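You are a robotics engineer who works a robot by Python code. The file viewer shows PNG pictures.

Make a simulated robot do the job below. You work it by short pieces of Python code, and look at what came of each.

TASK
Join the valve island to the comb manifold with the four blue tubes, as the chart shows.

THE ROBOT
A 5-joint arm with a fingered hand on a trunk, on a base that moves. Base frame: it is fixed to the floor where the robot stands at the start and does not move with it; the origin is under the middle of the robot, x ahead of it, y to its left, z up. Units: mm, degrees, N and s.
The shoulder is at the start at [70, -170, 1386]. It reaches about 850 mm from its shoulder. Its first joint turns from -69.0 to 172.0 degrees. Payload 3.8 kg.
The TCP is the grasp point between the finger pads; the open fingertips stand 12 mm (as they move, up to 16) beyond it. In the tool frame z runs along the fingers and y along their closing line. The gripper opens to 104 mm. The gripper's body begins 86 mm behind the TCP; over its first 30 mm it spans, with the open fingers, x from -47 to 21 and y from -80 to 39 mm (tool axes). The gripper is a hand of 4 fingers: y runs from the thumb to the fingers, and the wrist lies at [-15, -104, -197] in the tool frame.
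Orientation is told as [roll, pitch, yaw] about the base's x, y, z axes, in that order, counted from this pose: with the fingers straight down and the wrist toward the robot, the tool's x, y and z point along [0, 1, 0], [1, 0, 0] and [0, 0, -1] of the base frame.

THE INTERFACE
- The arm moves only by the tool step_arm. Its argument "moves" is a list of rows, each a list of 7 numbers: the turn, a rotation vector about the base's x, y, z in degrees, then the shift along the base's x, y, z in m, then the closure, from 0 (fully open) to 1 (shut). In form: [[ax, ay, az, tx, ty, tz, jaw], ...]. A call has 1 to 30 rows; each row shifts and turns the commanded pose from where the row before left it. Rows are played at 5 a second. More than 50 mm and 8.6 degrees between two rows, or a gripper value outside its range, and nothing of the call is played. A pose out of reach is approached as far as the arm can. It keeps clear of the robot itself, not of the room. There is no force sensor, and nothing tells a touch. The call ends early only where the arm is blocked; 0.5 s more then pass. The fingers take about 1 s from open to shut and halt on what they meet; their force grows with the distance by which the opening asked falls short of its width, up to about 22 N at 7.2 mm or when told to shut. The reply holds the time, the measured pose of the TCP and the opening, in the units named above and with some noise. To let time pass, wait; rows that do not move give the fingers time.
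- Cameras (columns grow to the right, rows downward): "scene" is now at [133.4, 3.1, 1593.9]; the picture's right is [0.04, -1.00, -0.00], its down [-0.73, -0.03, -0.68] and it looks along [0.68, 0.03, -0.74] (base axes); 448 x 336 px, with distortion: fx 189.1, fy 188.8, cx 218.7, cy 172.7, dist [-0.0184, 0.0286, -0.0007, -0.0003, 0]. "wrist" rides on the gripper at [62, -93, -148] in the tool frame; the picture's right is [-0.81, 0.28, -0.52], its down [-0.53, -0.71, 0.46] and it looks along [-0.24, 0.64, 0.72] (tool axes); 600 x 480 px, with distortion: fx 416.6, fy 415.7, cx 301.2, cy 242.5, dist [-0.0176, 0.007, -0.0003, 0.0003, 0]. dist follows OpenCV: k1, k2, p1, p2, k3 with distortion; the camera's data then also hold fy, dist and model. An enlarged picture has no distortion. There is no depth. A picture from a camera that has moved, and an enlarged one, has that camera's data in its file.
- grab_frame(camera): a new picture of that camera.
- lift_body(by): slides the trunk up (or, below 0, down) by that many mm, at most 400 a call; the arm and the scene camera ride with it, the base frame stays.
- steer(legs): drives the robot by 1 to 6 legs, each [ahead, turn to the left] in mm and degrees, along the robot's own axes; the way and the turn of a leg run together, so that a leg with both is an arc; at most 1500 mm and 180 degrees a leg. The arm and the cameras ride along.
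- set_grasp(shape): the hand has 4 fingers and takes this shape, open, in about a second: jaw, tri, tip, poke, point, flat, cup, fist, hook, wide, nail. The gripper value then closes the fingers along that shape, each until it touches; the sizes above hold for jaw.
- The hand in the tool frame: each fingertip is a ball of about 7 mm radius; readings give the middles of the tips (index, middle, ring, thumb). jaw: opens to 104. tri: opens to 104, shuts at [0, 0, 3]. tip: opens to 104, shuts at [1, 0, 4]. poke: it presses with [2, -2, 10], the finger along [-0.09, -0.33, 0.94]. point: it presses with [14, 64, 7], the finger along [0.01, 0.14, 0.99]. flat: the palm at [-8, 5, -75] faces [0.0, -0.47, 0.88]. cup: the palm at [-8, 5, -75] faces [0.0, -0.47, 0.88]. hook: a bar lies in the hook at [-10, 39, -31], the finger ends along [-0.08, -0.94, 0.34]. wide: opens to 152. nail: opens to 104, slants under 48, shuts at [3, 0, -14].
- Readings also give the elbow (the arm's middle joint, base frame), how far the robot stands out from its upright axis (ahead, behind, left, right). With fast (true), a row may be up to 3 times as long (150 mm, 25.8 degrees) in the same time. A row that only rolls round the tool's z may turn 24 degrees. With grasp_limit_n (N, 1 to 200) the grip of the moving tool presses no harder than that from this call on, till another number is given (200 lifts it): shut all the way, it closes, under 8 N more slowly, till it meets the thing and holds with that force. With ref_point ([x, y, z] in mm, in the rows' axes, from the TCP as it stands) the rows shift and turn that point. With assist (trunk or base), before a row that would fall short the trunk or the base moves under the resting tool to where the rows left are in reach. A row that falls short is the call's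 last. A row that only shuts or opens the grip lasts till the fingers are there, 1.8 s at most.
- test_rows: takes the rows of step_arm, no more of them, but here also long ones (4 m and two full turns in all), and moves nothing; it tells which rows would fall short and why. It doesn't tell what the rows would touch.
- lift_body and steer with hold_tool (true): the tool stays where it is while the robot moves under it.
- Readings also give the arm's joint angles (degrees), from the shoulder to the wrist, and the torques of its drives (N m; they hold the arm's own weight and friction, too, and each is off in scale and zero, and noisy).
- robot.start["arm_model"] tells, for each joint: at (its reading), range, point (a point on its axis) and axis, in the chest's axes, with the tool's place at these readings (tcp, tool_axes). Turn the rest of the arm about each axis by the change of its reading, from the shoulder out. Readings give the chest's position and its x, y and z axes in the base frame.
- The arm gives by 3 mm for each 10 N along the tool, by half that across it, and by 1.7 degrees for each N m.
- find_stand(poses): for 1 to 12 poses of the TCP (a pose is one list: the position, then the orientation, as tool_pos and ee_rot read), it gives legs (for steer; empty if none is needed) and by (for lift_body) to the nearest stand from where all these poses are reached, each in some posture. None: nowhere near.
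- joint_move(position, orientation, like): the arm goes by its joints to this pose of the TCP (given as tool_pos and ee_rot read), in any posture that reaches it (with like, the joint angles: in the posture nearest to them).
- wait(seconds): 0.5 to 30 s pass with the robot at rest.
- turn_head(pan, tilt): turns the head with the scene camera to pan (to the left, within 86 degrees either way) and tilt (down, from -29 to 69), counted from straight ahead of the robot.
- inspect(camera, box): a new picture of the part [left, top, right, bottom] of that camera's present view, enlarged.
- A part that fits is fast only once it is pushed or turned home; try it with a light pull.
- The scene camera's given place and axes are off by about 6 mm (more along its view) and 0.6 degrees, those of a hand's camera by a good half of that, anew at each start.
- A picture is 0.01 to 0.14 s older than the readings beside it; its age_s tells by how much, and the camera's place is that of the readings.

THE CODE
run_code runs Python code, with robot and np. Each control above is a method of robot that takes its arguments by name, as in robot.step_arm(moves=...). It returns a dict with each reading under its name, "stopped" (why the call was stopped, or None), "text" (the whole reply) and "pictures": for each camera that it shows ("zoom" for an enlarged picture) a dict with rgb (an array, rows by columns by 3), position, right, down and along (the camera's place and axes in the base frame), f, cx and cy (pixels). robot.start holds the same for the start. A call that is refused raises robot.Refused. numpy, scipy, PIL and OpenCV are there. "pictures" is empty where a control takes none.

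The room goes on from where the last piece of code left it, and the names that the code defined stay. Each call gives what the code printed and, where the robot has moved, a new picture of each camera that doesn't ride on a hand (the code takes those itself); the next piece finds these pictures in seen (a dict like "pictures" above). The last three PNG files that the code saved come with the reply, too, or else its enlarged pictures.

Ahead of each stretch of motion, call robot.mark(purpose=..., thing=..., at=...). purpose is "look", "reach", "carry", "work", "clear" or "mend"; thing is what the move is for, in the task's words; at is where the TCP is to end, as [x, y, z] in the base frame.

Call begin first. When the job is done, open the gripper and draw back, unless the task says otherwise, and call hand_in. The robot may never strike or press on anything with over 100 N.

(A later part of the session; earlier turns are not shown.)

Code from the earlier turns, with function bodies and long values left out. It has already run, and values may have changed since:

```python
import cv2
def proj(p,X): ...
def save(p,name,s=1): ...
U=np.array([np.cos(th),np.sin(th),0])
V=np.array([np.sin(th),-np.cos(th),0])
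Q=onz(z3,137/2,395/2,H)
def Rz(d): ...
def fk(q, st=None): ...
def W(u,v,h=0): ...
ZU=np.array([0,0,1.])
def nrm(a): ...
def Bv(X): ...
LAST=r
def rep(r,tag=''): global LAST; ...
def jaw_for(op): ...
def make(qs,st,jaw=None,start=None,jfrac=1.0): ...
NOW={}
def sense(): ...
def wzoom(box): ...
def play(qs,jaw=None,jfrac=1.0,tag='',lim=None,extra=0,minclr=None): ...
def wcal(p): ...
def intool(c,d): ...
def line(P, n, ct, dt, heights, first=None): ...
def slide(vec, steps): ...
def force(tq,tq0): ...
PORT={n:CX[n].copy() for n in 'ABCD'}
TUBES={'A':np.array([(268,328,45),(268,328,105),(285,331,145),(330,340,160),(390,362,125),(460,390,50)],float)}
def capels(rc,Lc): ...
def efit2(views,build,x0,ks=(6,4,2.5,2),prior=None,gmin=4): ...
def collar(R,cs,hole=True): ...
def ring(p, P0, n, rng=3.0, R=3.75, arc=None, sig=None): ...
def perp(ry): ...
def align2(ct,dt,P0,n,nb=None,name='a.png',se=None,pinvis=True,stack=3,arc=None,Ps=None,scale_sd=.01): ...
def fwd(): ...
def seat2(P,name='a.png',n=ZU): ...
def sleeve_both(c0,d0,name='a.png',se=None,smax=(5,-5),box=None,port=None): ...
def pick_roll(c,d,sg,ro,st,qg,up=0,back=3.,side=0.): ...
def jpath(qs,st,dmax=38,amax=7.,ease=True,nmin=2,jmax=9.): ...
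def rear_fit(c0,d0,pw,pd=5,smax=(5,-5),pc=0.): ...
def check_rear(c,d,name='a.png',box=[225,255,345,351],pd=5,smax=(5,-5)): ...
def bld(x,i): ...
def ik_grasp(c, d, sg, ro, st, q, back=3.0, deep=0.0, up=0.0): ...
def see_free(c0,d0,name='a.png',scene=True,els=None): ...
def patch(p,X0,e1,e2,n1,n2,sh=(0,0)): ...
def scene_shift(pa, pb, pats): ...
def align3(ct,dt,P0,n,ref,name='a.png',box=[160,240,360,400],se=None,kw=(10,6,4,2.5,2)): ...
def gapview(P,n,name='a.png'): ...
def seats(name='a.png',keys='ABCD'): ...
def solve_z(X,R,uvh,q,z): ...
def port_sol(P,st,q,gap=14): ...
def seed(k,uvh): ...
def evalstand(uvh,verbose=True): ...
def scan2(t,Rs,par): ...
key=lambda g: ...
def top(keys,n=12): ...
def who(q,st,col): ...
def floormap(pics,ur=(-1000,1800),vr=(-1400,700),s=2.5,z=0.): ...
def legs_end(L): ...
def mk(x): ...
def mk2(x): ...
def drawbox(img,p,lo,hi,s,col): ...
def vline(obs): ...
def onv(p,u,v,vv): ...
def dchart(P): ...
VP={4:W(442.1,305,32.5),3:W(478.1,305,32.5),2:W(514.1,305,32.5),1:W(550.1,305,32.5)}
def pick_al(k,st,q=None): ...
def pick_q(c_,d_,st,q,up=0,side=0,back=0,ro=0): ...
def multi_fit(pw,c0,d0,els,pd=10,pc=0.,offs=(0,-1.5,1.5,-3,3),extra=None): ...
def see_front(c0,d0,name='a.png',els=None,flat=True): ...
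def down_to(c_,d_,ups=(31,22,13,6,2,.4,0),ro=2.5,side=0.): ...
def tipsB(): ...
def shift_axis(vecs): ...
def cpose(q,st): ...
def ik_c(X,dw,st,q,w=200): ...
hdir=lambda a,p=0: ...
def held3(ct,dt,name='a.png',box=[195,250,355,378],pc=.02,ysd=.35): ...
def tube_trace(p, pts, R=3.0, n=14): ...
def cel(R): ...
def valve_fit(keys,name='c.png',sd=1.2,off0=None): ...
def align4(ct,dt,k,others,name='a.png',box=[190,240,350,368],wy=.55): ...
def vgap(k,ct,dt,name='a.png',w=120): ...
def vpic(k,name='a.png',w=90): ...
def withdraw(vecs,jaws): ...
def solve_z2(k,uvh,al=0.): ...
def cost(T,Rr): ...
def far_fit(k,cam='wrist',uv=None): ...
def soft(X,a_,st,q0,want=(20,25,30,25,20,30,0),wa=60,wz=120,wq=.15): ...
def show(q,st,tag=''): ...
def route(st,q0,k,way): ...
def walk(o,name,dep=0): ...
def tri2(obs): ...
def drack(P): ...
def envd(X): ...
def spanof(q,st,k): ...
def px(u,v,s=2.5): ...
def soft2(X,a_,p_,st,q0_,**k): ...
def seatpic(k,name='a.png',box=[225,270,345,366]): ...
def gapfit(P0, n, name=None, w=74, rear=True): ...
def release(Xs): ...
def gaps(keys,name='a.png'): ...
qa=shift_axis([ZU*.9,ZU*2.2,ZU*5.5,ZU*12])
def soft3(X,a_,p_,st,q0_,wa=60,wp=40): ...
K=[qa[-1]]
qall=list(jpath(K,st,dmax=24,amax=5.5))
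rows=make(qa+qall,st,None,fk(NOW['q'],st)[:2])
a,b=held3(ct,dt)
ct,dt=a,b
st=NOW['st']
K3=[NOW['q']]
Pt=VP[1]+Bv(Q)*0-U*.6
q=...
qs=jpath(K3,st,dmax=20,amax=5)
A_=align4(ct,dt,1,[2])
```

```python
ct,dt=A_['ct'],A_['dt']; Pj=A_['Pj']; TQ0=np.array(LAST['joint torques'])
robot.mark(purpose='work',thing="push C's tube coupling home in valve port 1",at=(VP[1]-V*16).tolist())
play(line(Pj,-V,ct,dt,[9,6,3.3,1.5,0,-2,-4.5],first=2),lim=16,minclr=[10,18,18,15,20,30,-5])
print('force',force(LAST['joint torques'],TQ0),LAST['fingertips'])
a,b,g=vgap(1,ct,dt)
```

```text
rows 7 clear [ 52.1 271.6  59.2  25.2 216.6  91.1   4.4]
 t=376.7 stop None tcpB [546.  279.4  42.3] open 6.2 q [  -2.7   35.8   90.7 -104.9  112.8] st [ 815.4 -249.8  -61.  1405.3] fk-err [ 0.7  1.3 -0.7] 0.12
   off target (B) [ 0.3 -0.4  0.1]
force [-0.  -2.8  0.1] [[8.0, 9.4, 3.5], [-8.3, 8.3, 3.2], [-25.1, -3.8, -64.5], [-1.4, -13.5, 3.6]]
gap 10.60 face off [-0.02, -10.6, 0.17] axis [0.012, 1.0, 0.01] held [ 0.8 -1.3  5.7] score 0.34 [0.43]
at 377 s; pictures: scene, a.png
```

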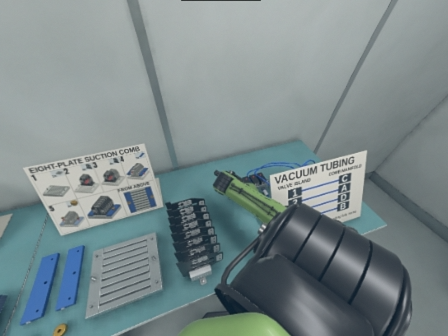

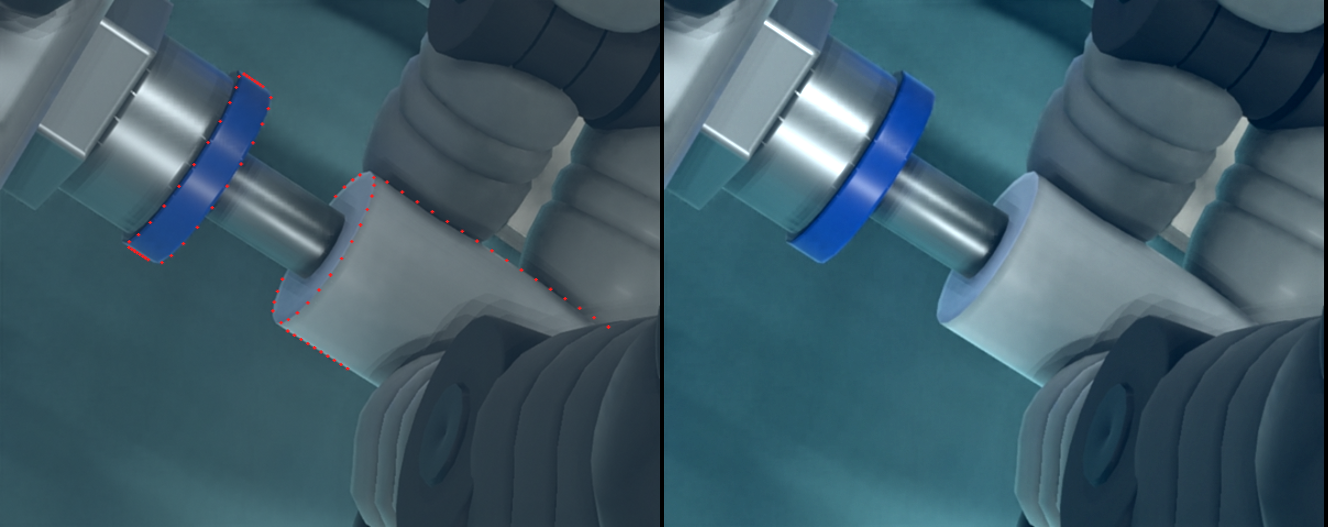

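```python
play(slide(V*9.5+U*.4,[.1,.35,.6,.85,1]),lim=200,minclr=[10,18,18,8,20,30,-8])
print('force',force(LAST['joint torques'],TQ0),LAST['fingertips'])
a,b,g=vgap(1,ct,dt)
```

```text
rows 5 clear [ 52.  262.   57.3  16.1 216.6  92.3   4.6]
 t=377.7 stop None tcpB [547.6 284.5  40.8] open 5.5 q [  -1.5   35.7   89.3 -104.5  112.1] st [ 815.1 -249.1  -61.1 1405.6] fk-err [-0.  -0.9  0.9] 0.18
   off target (B) [ 0.3 -4.3 -0.2]
force [-0.7 -6.6  0.4] [[8.0, 9.4, 3.5], [-10.0, 10.2, 4.0], [-25.1, -3.8, -64.5], [-0.6, -13.0, 2.7]]
gap 5.74 face off [0.11, -5.74, 0.24] axis [0.011, 1.0, 0.023] held [ 0.4 -1.2  5.8] score 0.32 [0.35]
at 378 s; pictures: scene, a.png
```

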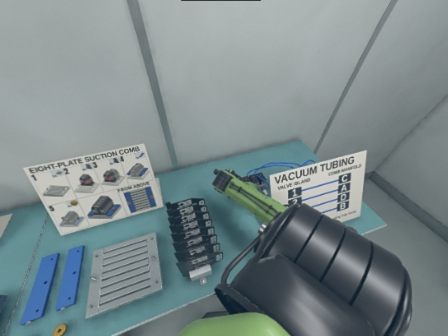

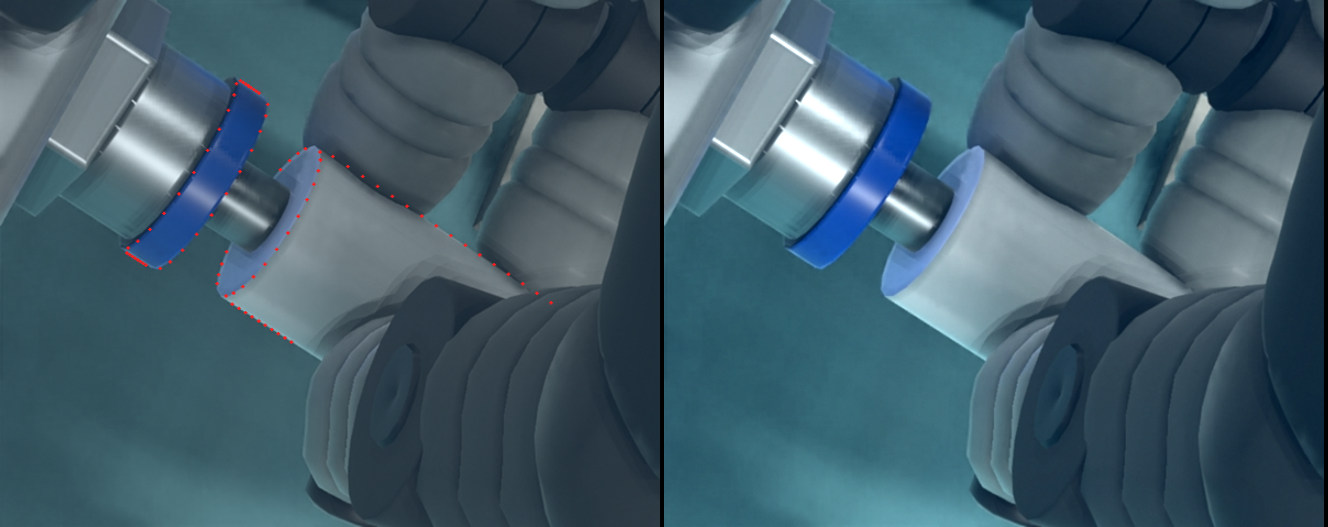

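```python
play(slide(V*9.5+U*.5-ZU*.5,[.15,.4,.65,.88,1]),lim=200,minclr=[10,18,18,3,20,30,-8])
print('force',force(LAST['joint torques'],TQ0),LAST['fingertips'])
seatpic(1)
```

```text
rows 5 clear [ 51.1 256.3  56.1  10.9 216.8  92.7   5. ]
 t=378.9 stop None tcpB [546.9 291.3  41.2] open 5.8 q [   0.2   35.5   87.  -103.6  111.1] st [ 814.8 -252.5  -61.1 1404.7] fk-err [-0.4  1.  -2.1] 0.17
   off target (B) [-1.2 -2.9 -0.1]
force [ -1.  -12.7   1.9] [[8.1, 8.3, 4.0], [-11.3, 8.9, 3.7], [-25.1, -3.8, -64.5], [-3.2, -11.3, 2.3]]
at 379 s; pictures: scene, a.png
```

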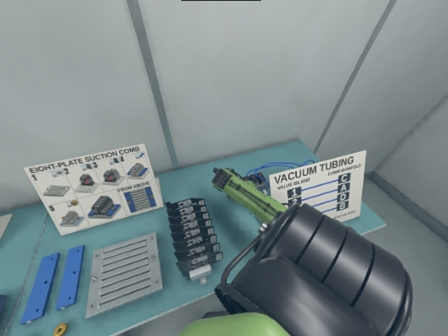

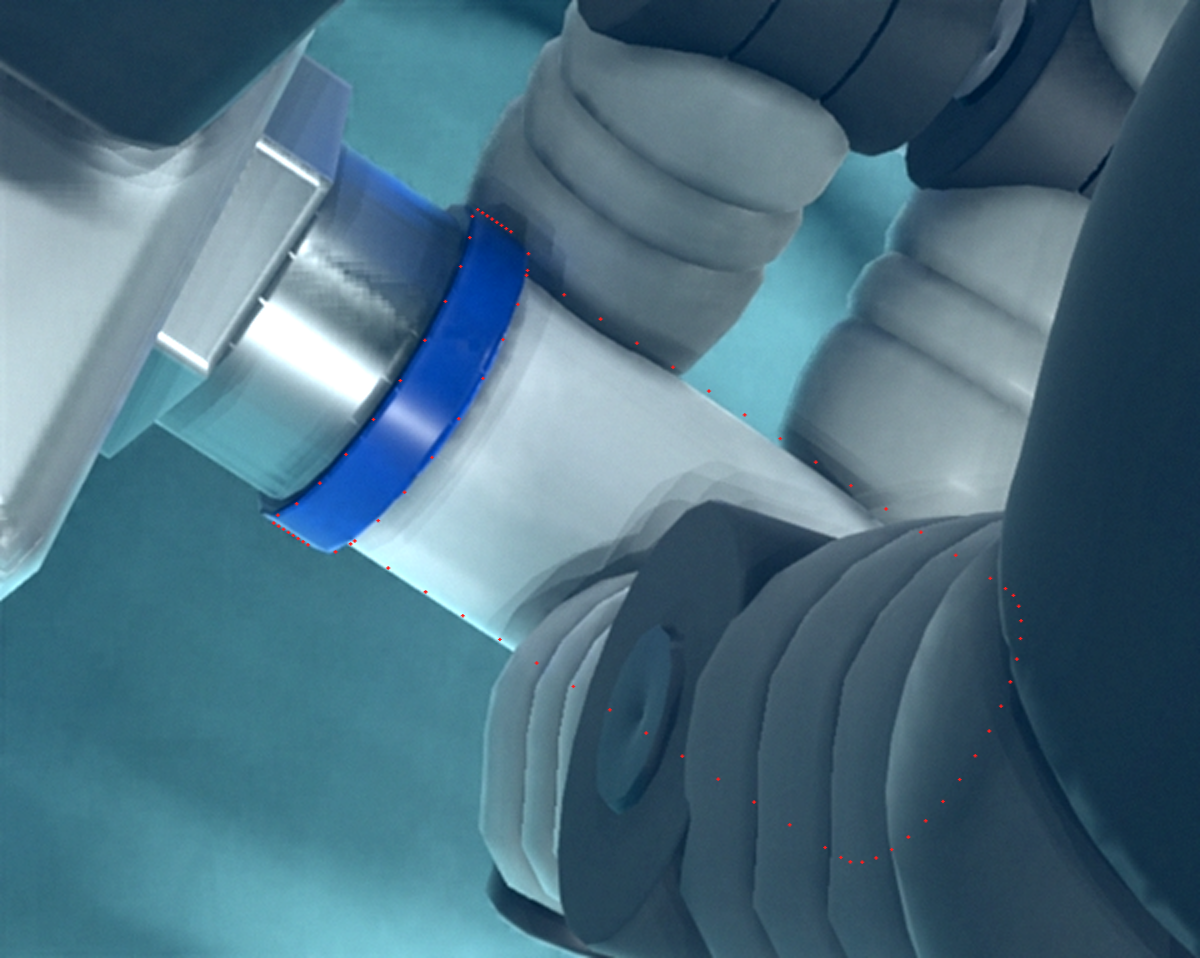

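```python
play(slide(-V*13.2-U*.3,[.2,.45,.7,.9,1]),lim=200,minclr=[10,18,18,8,20,30,-8])
print('force',force(LAST['joint torques'],TQ0),LAST['fingertips'])
seatpic(1)
```

```text
rows 5 clear [ 50.9 261.3  57.3  16.3 216.2  91.8   3.7]
 t=380.1 stop None tcpB [548.7 291.1  41.4] open 6.0 q [  -1.5   35.8   89.4 -104.   112.4] st [ 813.8 -247.7  -61.  1406.1] fk-err [-2.4  0.4  1.5] 0.18
   off target (B) [ 0.9 11.8  1.3]
force [-0.2  4.   0.1] [[8.2, 10.0, 3.4], [-11.3, 8.9, 3.7], [-25.1, -3.8, -64.5], [0.0, -11.3, 3.3]]
at 380 s; pictures: scene, a.png
```

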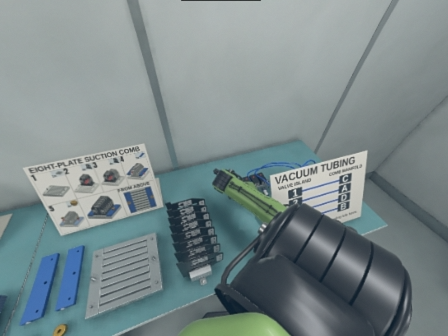

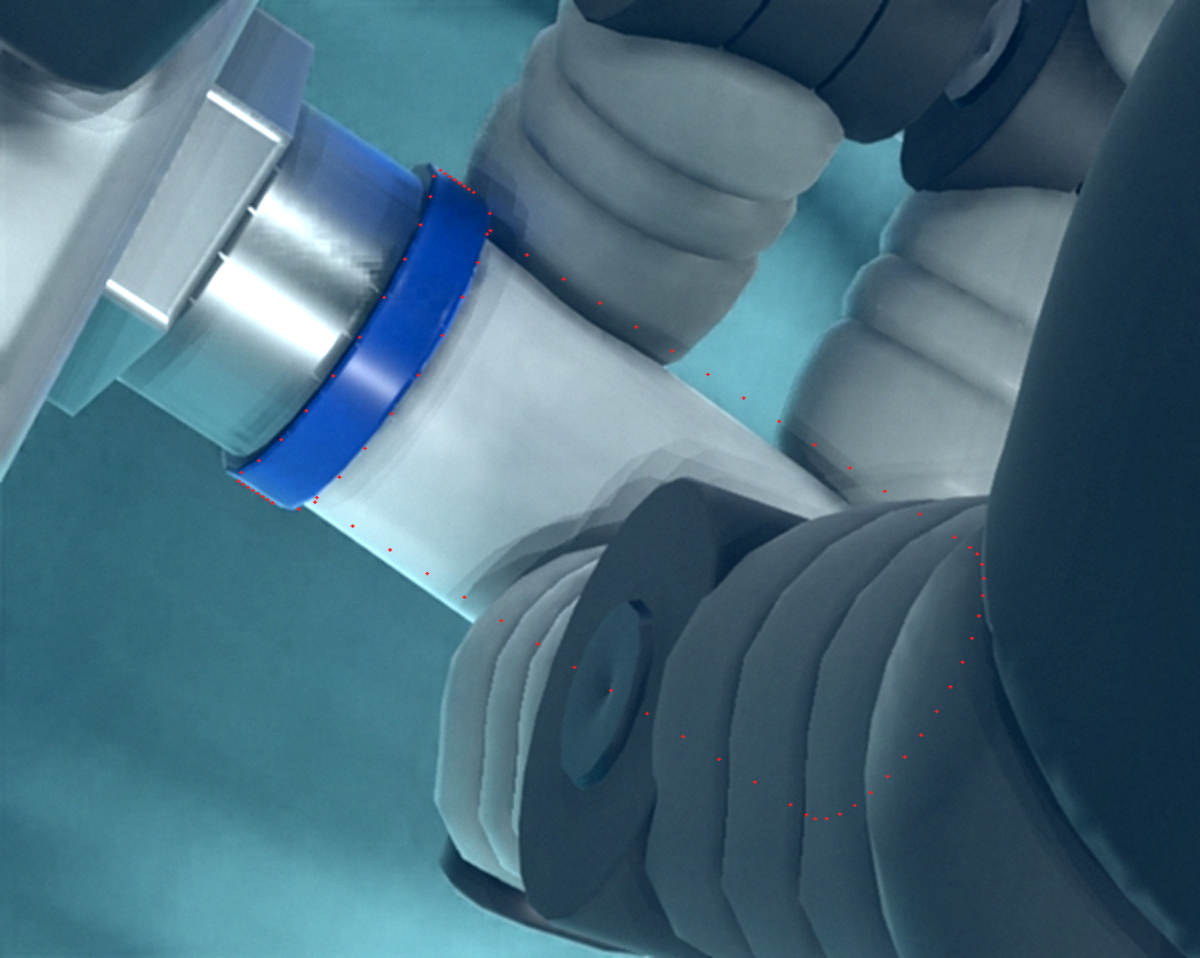

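```python
robot.mark(purpose='clear',thing="tube coupling in valve port 1",at=W(560,294,130).tolist())
ct,dt=np.array([1.,-1.,5.]),np.array([1.,0,0])
release([((557,291,95),89,5),((560,296,128),86,11)])
save(NOW['w']['rgb'],'b.png',1.5)
gaps((1,2,3,4))
seats('c.png')
```

```text
q [  -4.   39.  102. -112.  117.] X [557. 291.  94.] head 88 pitch 6 clr [109. 276.  65.  27. 244. 122.  50.] z [-0.1  0.1 -1. ] span 400
 q [  -7.   43.  110. -112.  121.] X [560. 296. 127.] head 85 pitch 12 clr [141. 294.  51.  52. 258. 132.  77.] z [-0.1  0.2 -1. ] span 405
rows 11 clear [ 52.1 254.6  51.3   7.1 216.5  94.4   8.5]
 t=382.7 stop None tcpB [560.3 290.4 130.5] open 25.3 q [  -7.3   42.7  110.5 -112.4  120.4] st [ 814.5 -247.8  -61.  1405.4] fk-err [-0.2 -1.6  1.2] 0.11
   off target (B) [ 0.4 -3.6 -0.7]
at 383 s; pictures: scene, b.png, c.png
```

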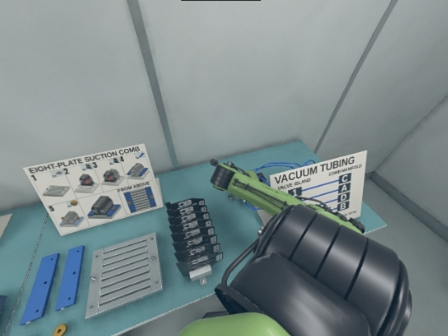

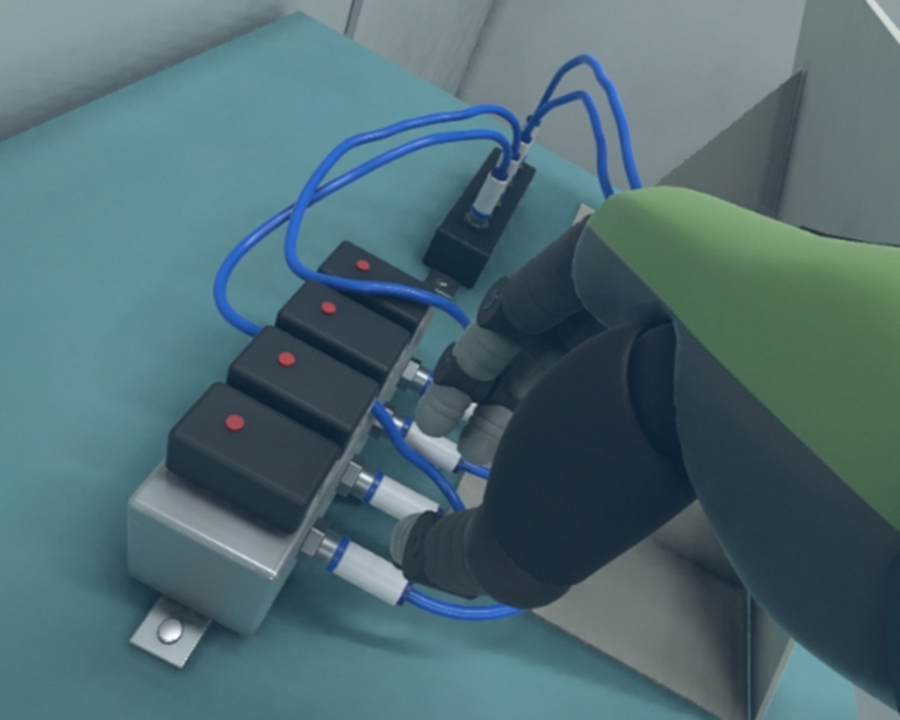

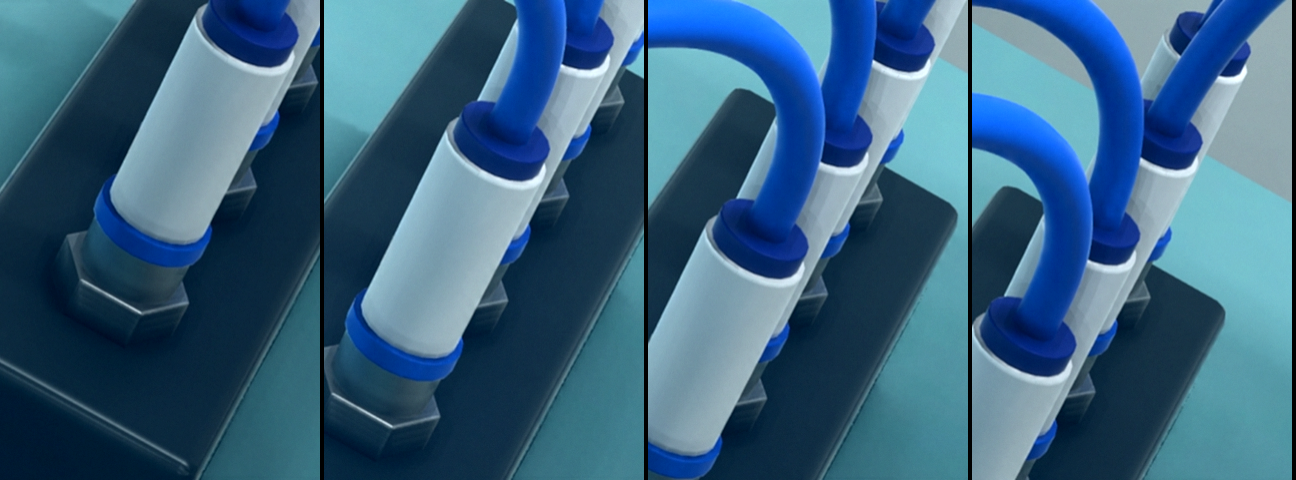

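```python
ims=[]
for k in (1,2,3,4):
    u,v=proj(wcal(NOW['w']),VP[k]); g=wzoom([int(u-25),int(v-20),int(u+25),int(v+20)]); ims.append(np.clip((cv2.resize(g['rgb'],(600,480)).astype(float)-20)*1.6,0,255).astype(np.uint8))
save(np.vstack([np.hstack(ims[:2]),np.hstack(ims[2:])]),'a.png')
u,v=proj(wcal(NOW['w']),(PORT['B']+PORT['C'])/2+ZU*10); zs=[wzoom([int(u-56),int(v-38),int(u+44),int(v+42)]) for _ in range(3)]; pw=wcal(zs[0]); pw['rgb']=np.clip((np.mean([z['rgb'] for z in zs],0)-20)*1.6,0,255).astype(np.uint8); pw['ks']=1.4
PWc=dict(pw)
save(pw['rgb'],'b.png',2.2)
s=robot.inspect(camera='scene',box=[230,135,380,248]); save(s['pictures']['zoom']['rgb'],'c.png',2.5)
import os; print(os.listdir('.'))
```

```text
['now.json', '.link', '.new', 'a.png', '.mark', 'c.png', '.shown', 'printed.txt', 'pics', 'b.png']
at 383 s; pictures: a.png, b.png, c.png
```

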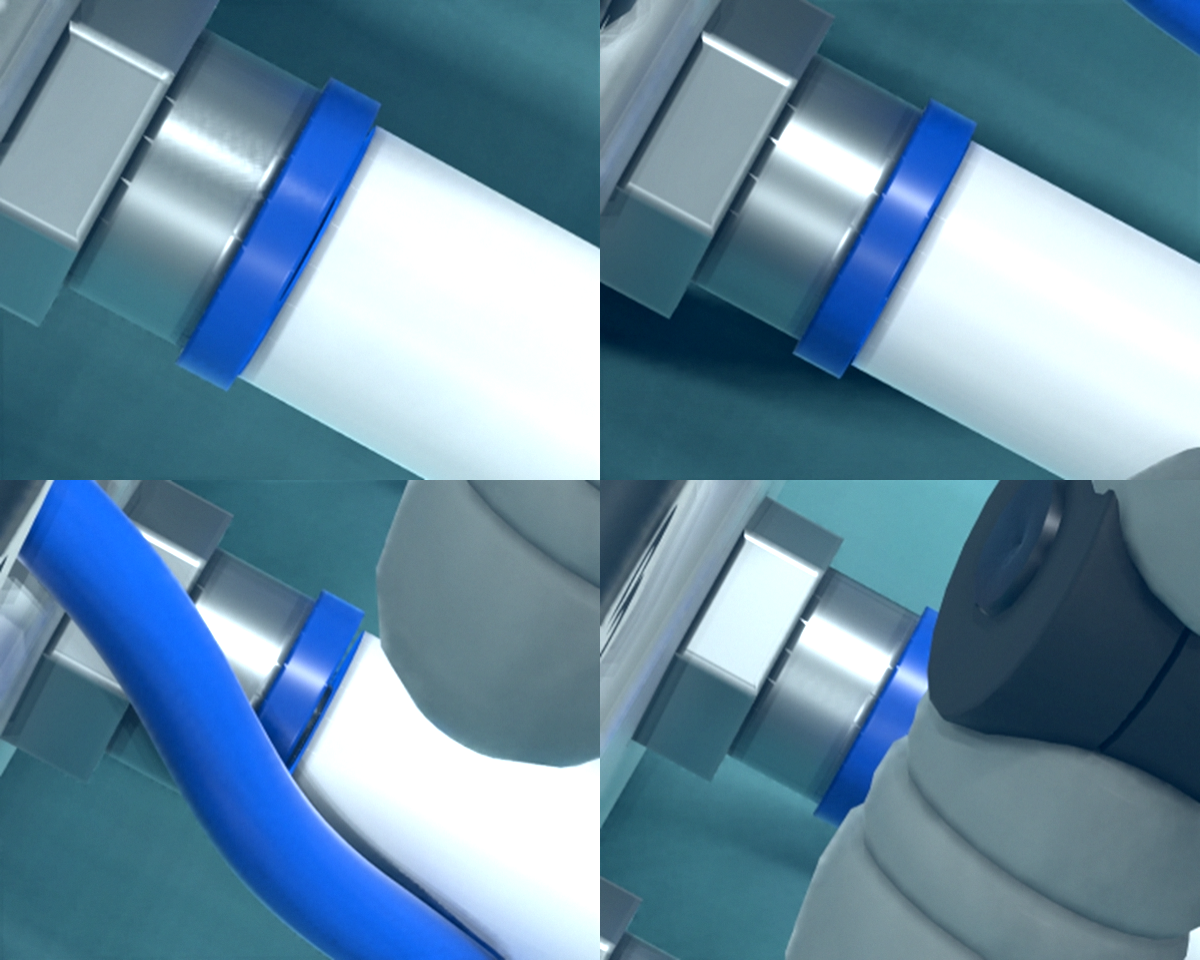

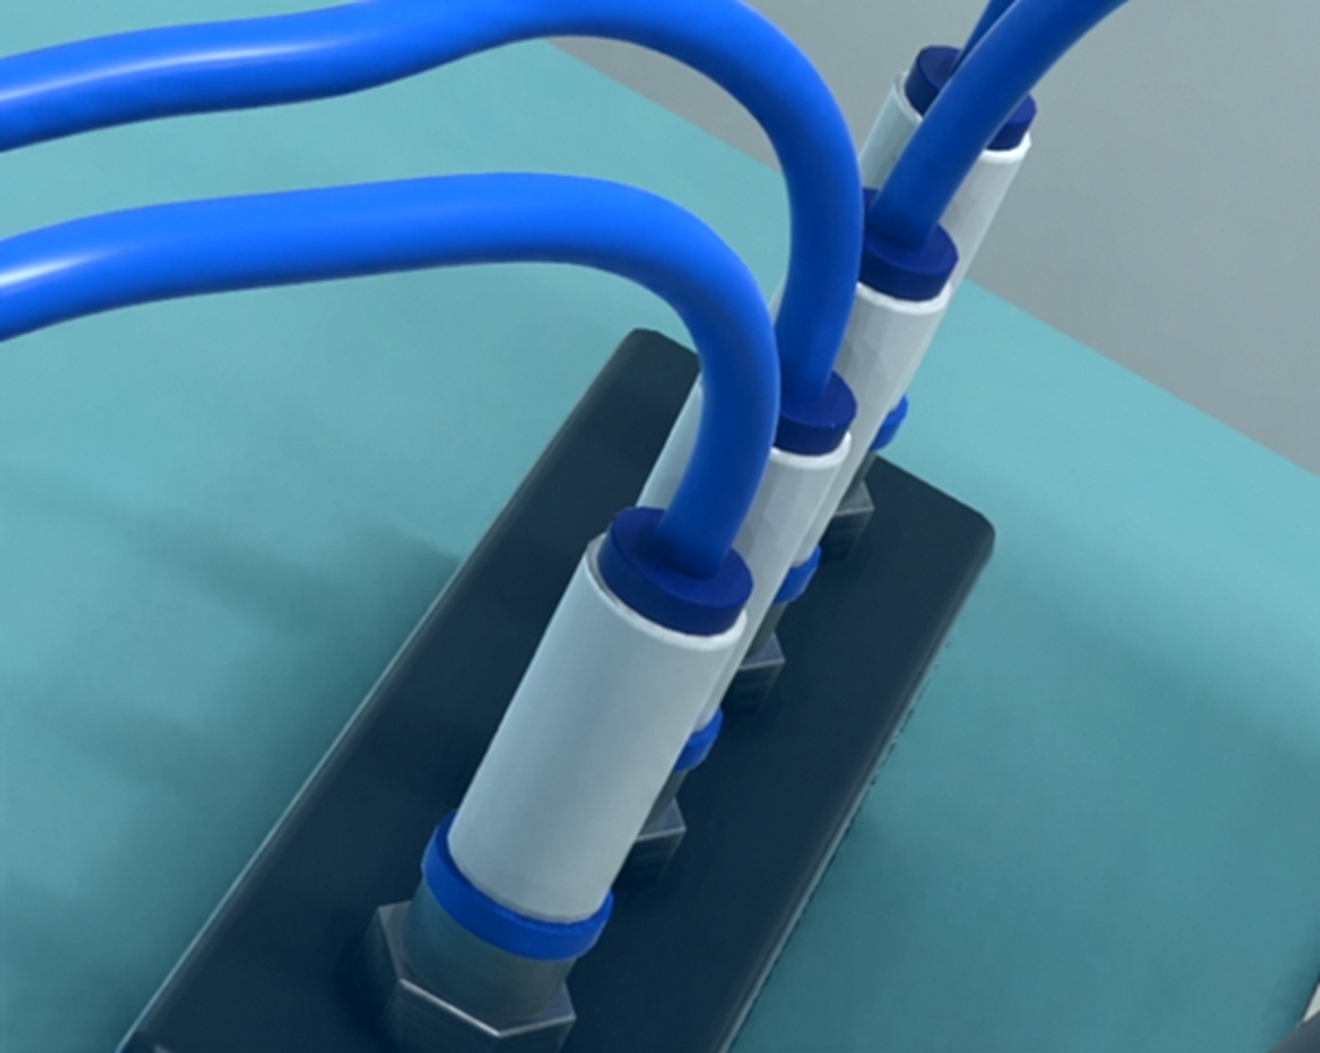

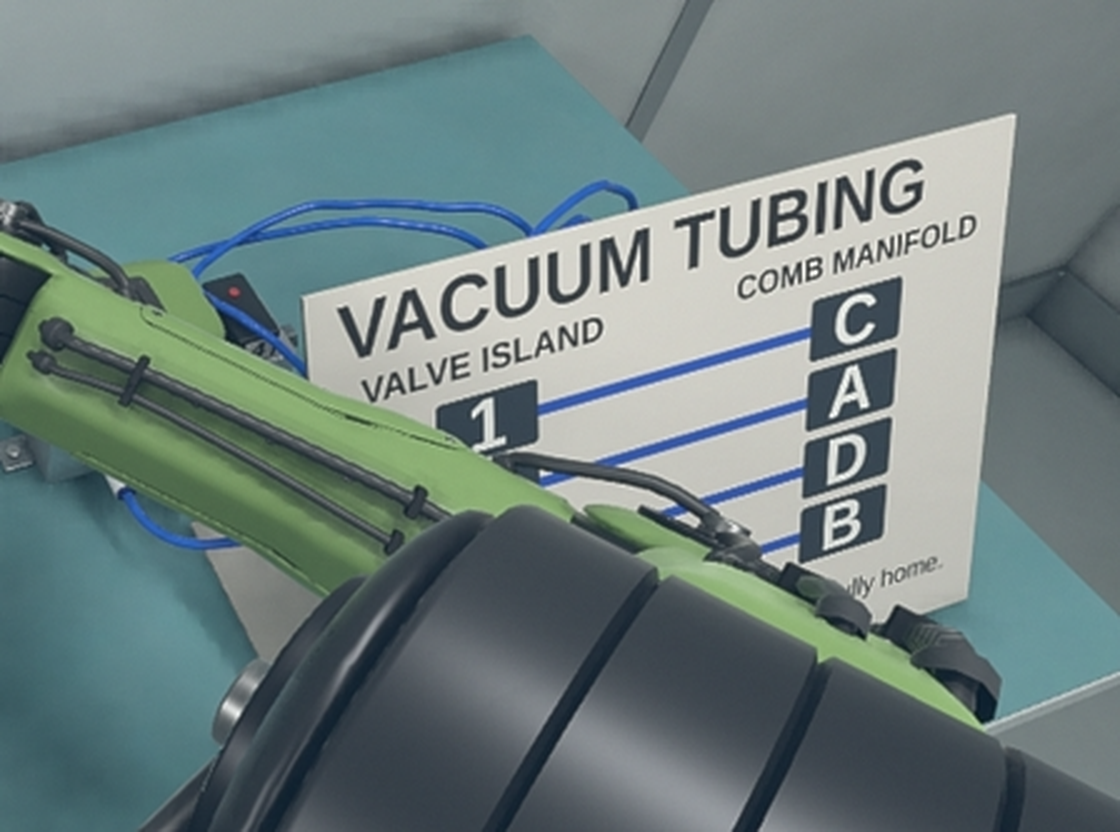

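```python
pw=dict(PWc); Aw=perp(nrm(PORT['A']-pw['position']))
y_,M2,e2=efit2([pw],lambda x,i:([('rim',8,-3,-70,70,11),('side',8,-2.4,-.6,8)],PORT['A']+x@Aw,ZU),[0,0],ks=(20,14,10,6,3,2)); o=y_@Aw; print(Bv(Q+o),e2)
im=cv2.resize(pw['rgb'],None,fx=3,fy=3,interpolation=cv2.INTER_CUBIC).copy()
th=np.radians(np.arange(-90,20,7.))
for k in 'ABCD':
    for r_,h_,col in ((7,28,(255,0,0)),(8,0,(255,255,0)),(8,-3,(255,255,0))):
        for t_ in th:
            u,v=proj(pw,PORT[k]+o+ZU*h_+r_*(np.cos(t_)*U+np.sin(t_)*V)); cv2.circle(im,(int(round((u+.5)*3-.5)),int(round((v+.5)*3-.5))),2,col,-1)
save(im[:1400,500:1500],'a.png')
print(pw['f']*3/np.linalg.norm(PORT['D']-pw['position']),'px/mm')
```

```text
[-1.3  1.8  2.2] [0.38]
13.257036292419746 px/mm
at 383 s; pictures: a.png
```

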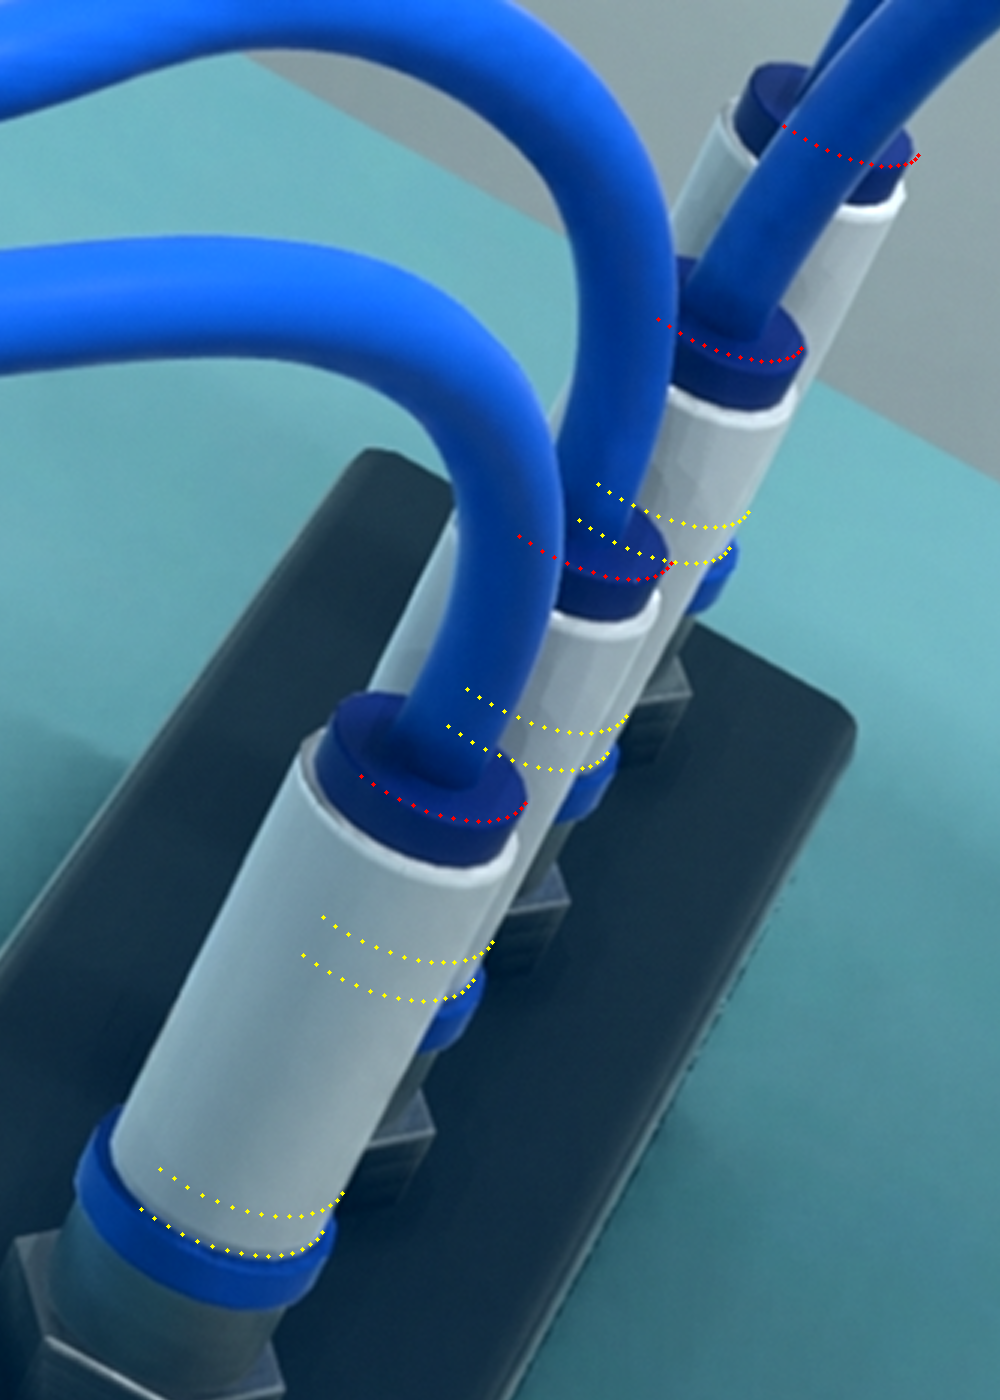

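```python
y0=Aw@(o-ZU*3.9)
y_,M2,e2=efit2([pw],lambda x,i:([('rim',8,-3,-70,70,11),('side',8,-2.4,-.6,8)],PORT['A']+x@Aw,ZU),y0,ks=(6,3,2)); o=y_@Aw; print(Bv(Q+o),e2)
im=cv2.resize(pw['rgb'],None,fx=3,fy=3,interpolation=cv2.INTER_CUBIC).copy()
for k in 'ABCD':
    for r_,h_,col in ((7,28,(255,0,0)),(8,0,(255,255,0)),(8,-3,(255,255,0))):
        for t_ in th:
            u,v=proj(pw,PORT[k]+o+ZU*h_+r_*(np.cos(t_)*U+np.sin(t_)*V)); cv2.circle(im,(int(round((u+.5)*3-.5)),int(round((v+.5)*3-.5))),2,col,-1)
save(im[:1400,500:1500],'a.png')
```

```text
[ 0.3  0.8 -0.4] [0.42]
at 383 s; pictures: a.png
```

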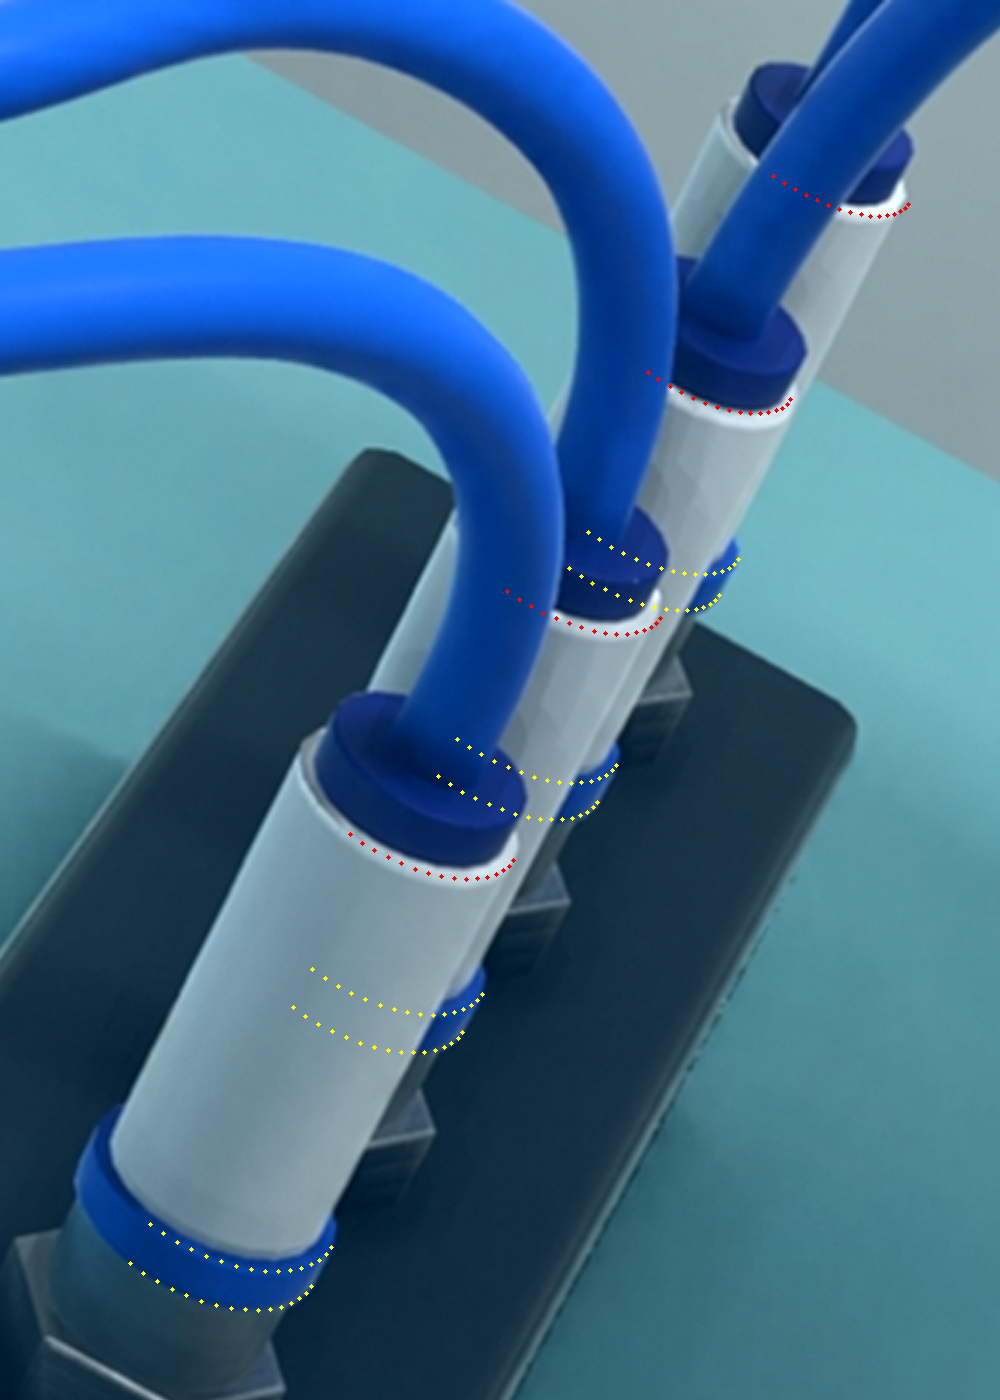

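```python
st=NOW['st']; ct,dt=np.array([2.6,-.6,3.6]),nrm(np.array([1,0,.02]))
TUBES['C']=np.array([[196,328,45],[196,328,105],[215,310,130],[280,275,110],[360,250,85],[430,238,60],[500,228,40],[540,240,35],[548,272,35.]])
Pt=VP[3]-V*14.7-U*.6
K=[NOW['q']]
for X,a_,p_ in [((520,292,118),87,9),((488,291,92),89,5)]:
    K.append(soft3(W(*X),a_,p_,st,K[-1]))
for X in (Pt+ZU*36+U*2,Pt+ZU*24+U*.5):
    q,e=ik_c(X,V,st,K[-1]); K.append(q); print(e)
qs=jpath(K,st,dmax=24,amax=5)
for q in qs: show(q,st)
for dv in (0,8):
    q,e=ik_c(Pt+V*dv,V,st,K[-1]); show(q,st,'grasp'); print(who(q,st,2))
```

```text
4.960015916569293e-06
4.960015980338598e-06
 q [  -8.   43.  110. -112.  121.] X [552. 294. 127.] head 85 pitch 11 clr [140. 296.  46.  52. 250. 138.  74.] z [-0.1  0.2 -1. ] span 397
 q [  -9.   44.  108. -112.  121.] X [535. 293. 124.] head 86 pitch 10 clr [138. 293.  43.  50. 235. 145.  67.] z [-0.1  0.2 -1. ] span 381
 q [  -9.   45.  105. -111.  122.] X [516. 292. 115.] head 87 pitch 9 clr [130. 288.  40.  44. 216. 145.  56.] z [-0.2  0.2 -1. ] span 362
 q [  -9.   45.  101. -108.  122.] X [500. 292. 101.] head 88 pitch 8 clr [117. 283.  42.  34. 197. 139.  37.] z [-0.2  0.2 -1. ] span 345
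 q [  -9.   45.   97. -107.  121.] X [484. 289.  89.] head 89 pitch 6 clr [106. 278.  37.  29. 177. 134.  24.] z [-0.2  0.1 -1. ] span 328
 q [  -6.   44.   92. -107.  116.] X [480. 292.  79.] head 89 pitch 1 clr [ 96. 265.  29.  21. 169. 131.  13.] z [-0.2  0.1 -1. ] span 324
 q [  -5.   43.   89. -105.  115.] X [476. 289.  66.] head 90 pitch -0 clr [ 83. 262.  25.  23. 161. 125.   7.] z [-0.2  0.  -1. ] span 321
 q [  -5.   43.   88. -104.  115.] X [476. 290.  59.] head 90 pitch 0 clr [ 77. 262.  24.  22. 159. 123.   4.] z [-0.2  0.  -1. ] span 321
grasp q [ -5.  41.  84. -99. 115.] X [476. 290.  35.] head 90 pitch 0 clr [ 52. 262.  20.  17. 152. 114.  -0.] z [-0.1  0.  -1. ] span 322
[(22, 20, [575.0, 182.0, 241.0]), (23, 28, [558.0, 139.0, 253.0]), (21, 37, [591.0, 225.0, 230.0])]
grasp q [ -3.  41.  82. -99. 114.] X [476. 298.  35.] head 90 pitch 0 clr [ 52. 254.  19.   9. 151. 115.  -6.] z [-0.1  0.  -1. ] span 321
[(22, 19, [575.0, 189.0, 242.0]), (23, 25, [559.0, 146.0, 253.0]), (21, 39, [590.0, 233.0, 231.0])]
at 383 s; pictures: none, as the robot has not moved
```

```python
robot.mark(purpose='reach',thing="tube coupling in valve port 3",at=(Pt+ZU*3.6).tolist())
play(qs,jaw=jaw_for(18),minclr=[10,18,22,15,20,30,-8])
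print(LAST['fingertips'])
save(NOW['w']['rgb'],'b.png',1.5)
off=valve_fit([2,1],sd=4)
s=robot.inspect(camera='scene',box=[225,165,315,232]); save(s['pictures']['zoom']['rgb'],'a.png',2.2)
```

```text
rows 8 clear [ 77.  262.4  24.1  20.9 158.6 122.7   4.4]
Traceback (most recent call last):
  File "code317", line 2, in <module>
    play(qs,jaw=jaw_for(18),minclr=[10,18,22,15,20,30,-8])
    ~~~~^^^^^^^^^^^^^^^^^^^^^^^^^^^^^^^^^^^^^^^^^^^^^^^^^^
  File "code35", line 30, in play
    rep(r,tag); sense(); tg=fk(qs[-1],st)[0]; print('   off target (B)',Bv(NOW['t'])-Bv(tg)); return r
    ~~~^^^^^^^
  File "code21", line 7, in rep
    print(tag,'t=%.1f'%r['time'],'stop',r['stopped'],'tcpB',B(t),'open',r['opening'],'q',q,'st',sb(st),'fk-err',tf-t,'%.2f'%np.degrees(Rot.from_matrix(Rf@R.T).magnitude()))
                                                                                                ~~^^^^
  File "code17", line 7, in sb
    def sb(st): b=B([st[0],st[1],0]); return np.array([b[0],b[1],st[2]-np.degrees(th),st[3]])
                                             ~~~~~~~~^^^^^^^^^^^^^^^^^^^^^^^^^^^^^^^^^^^^^^^^
ValueError: setting an array element with a sequence. The requested array has an inhomogeneous shape after 1 dimensions. The detected shape was (4,) + inhomogeneous part.
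at 385 s; pictures: scene
```

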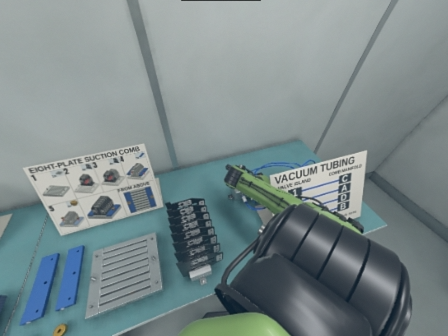

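```python
th=np.arctan2(U[1],U[0])
rep(LAST); sense(); show(NOW['q'],NOW['st']); print(LAST['fingertips'])
save(NOW['w']['rgb'],'b.png',1.5)
s=robot.inspect(camera='scene',box=[225,165,315,232]); save(s['pictures']['zoom']['rgb'],'a.png',2.2)
off=valve_fit([3,2],sd=4)
```

```text
 t=385.2 stop None tcpB [476.3 286.9  62.2] open 19.5 q [  -5.1   42.4   87.8 -104.3  114.8] st [ 814.6 -247.5  -61.  1405.4] fk-err [ 0.7 -0.1  0.7] 0.15
 q [  -5.   42.   88. -104.  115.] X [477. 290.  59.] head 90 pitch -0 clr [ 77. 262.  24.  22. 159. 122.   5.] z [-0.2  0.  -1. ] span 321
[[9.2, 16.0, 4.3], [-9.2, 15.5, 4.5], [-25.2, -7.2, -54.4], [0.3, -17.2, 3.3]]
valve off [-0.69, 0.06, -0.51] R 8.00 slopes [0.0067, -0.0] [0.4, 0.38]
at 385 s; pictures: b.png, a.png, c.png
```

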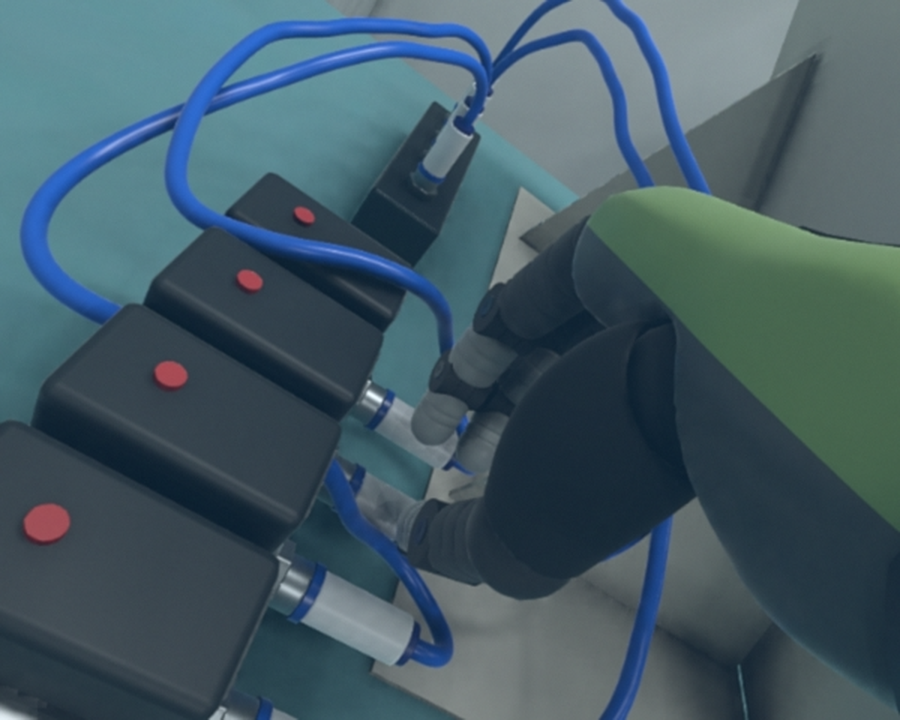

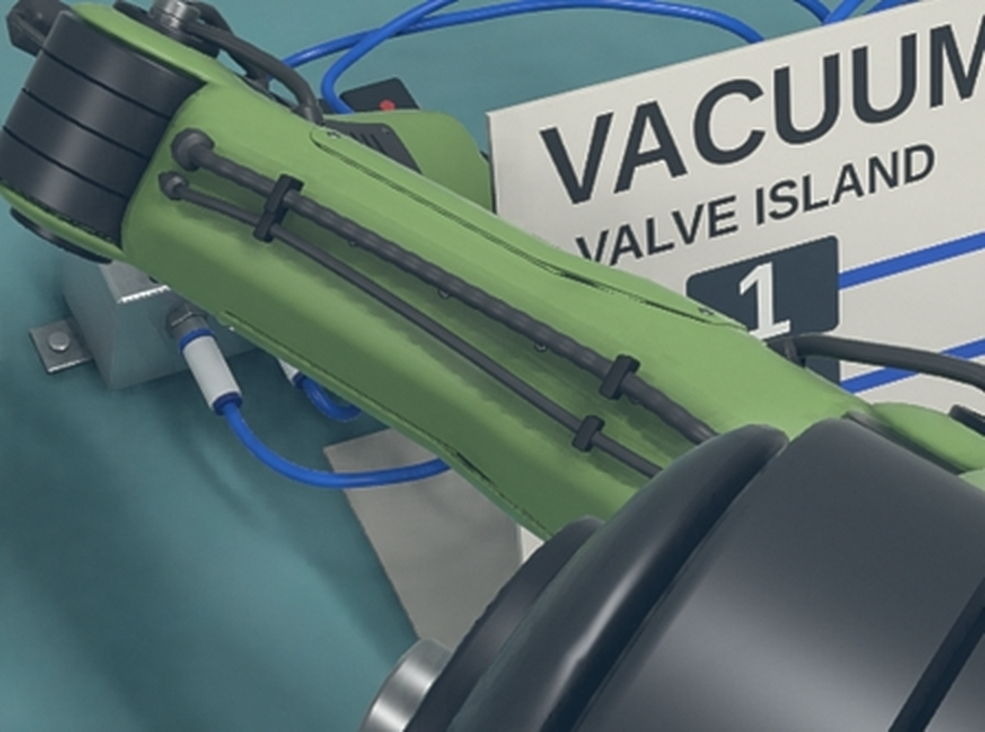

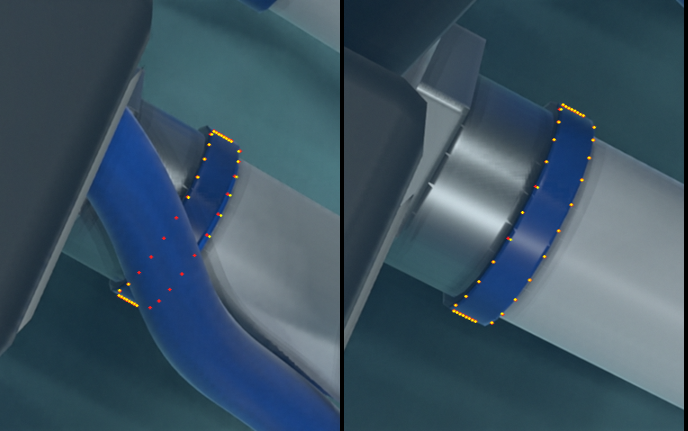

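```python
st=NOW['st']; Pt=VP[3]+off-V*14.7; TQa=np.array(LAST['joint torques'])
q=NOW['q']; qs=[]
for h_,du in ((18,.9),(11,.6),(5,.3),(1,0),(-.5,-.2)):
    q,e=ik_c(Pt+ZU*h_+U*du,V,st,q); qs.append(q)
play(qs,minclr=[10,18,18,10,20,30,-8])
print('force',force(LAST['joint torques'],TQa),LAST['fingertips'],intool(Pt,V))
g=wzoom([195,245,375,389]); save(np.clip((g['rgb'].astype(float)-20)*1.7,0,255).astype(np.uint8),'a.png',1.8)
```

```text
rows 5 clear [ 51.2 262.4  19.8  16.7 151.4 113.2  -0.9]
 t=386.7 stop None tcpB [474.8 286.5  38.1] open 18.2 q [ -5.1  41.   83.7 -98.8 115.4] st [ 815.8 -248.1  -61.  1405.4] fk-err [ 1.4 -0.8 -0.2] 0.11
   off target (B) [-0.2 -0.2  0.1]
force [0.4 0.5 2.6] [[9.2, 16.0, 4.3], [-8.7, 14.9, 3.0], [-25.2, -7.2, -54.4], [0.3, -17.2, 3.3]] (array([ 2.8, -1. ,  3.2]), array([1., 0., 0.]))
at 387 s; pictures: scene, a.png
```

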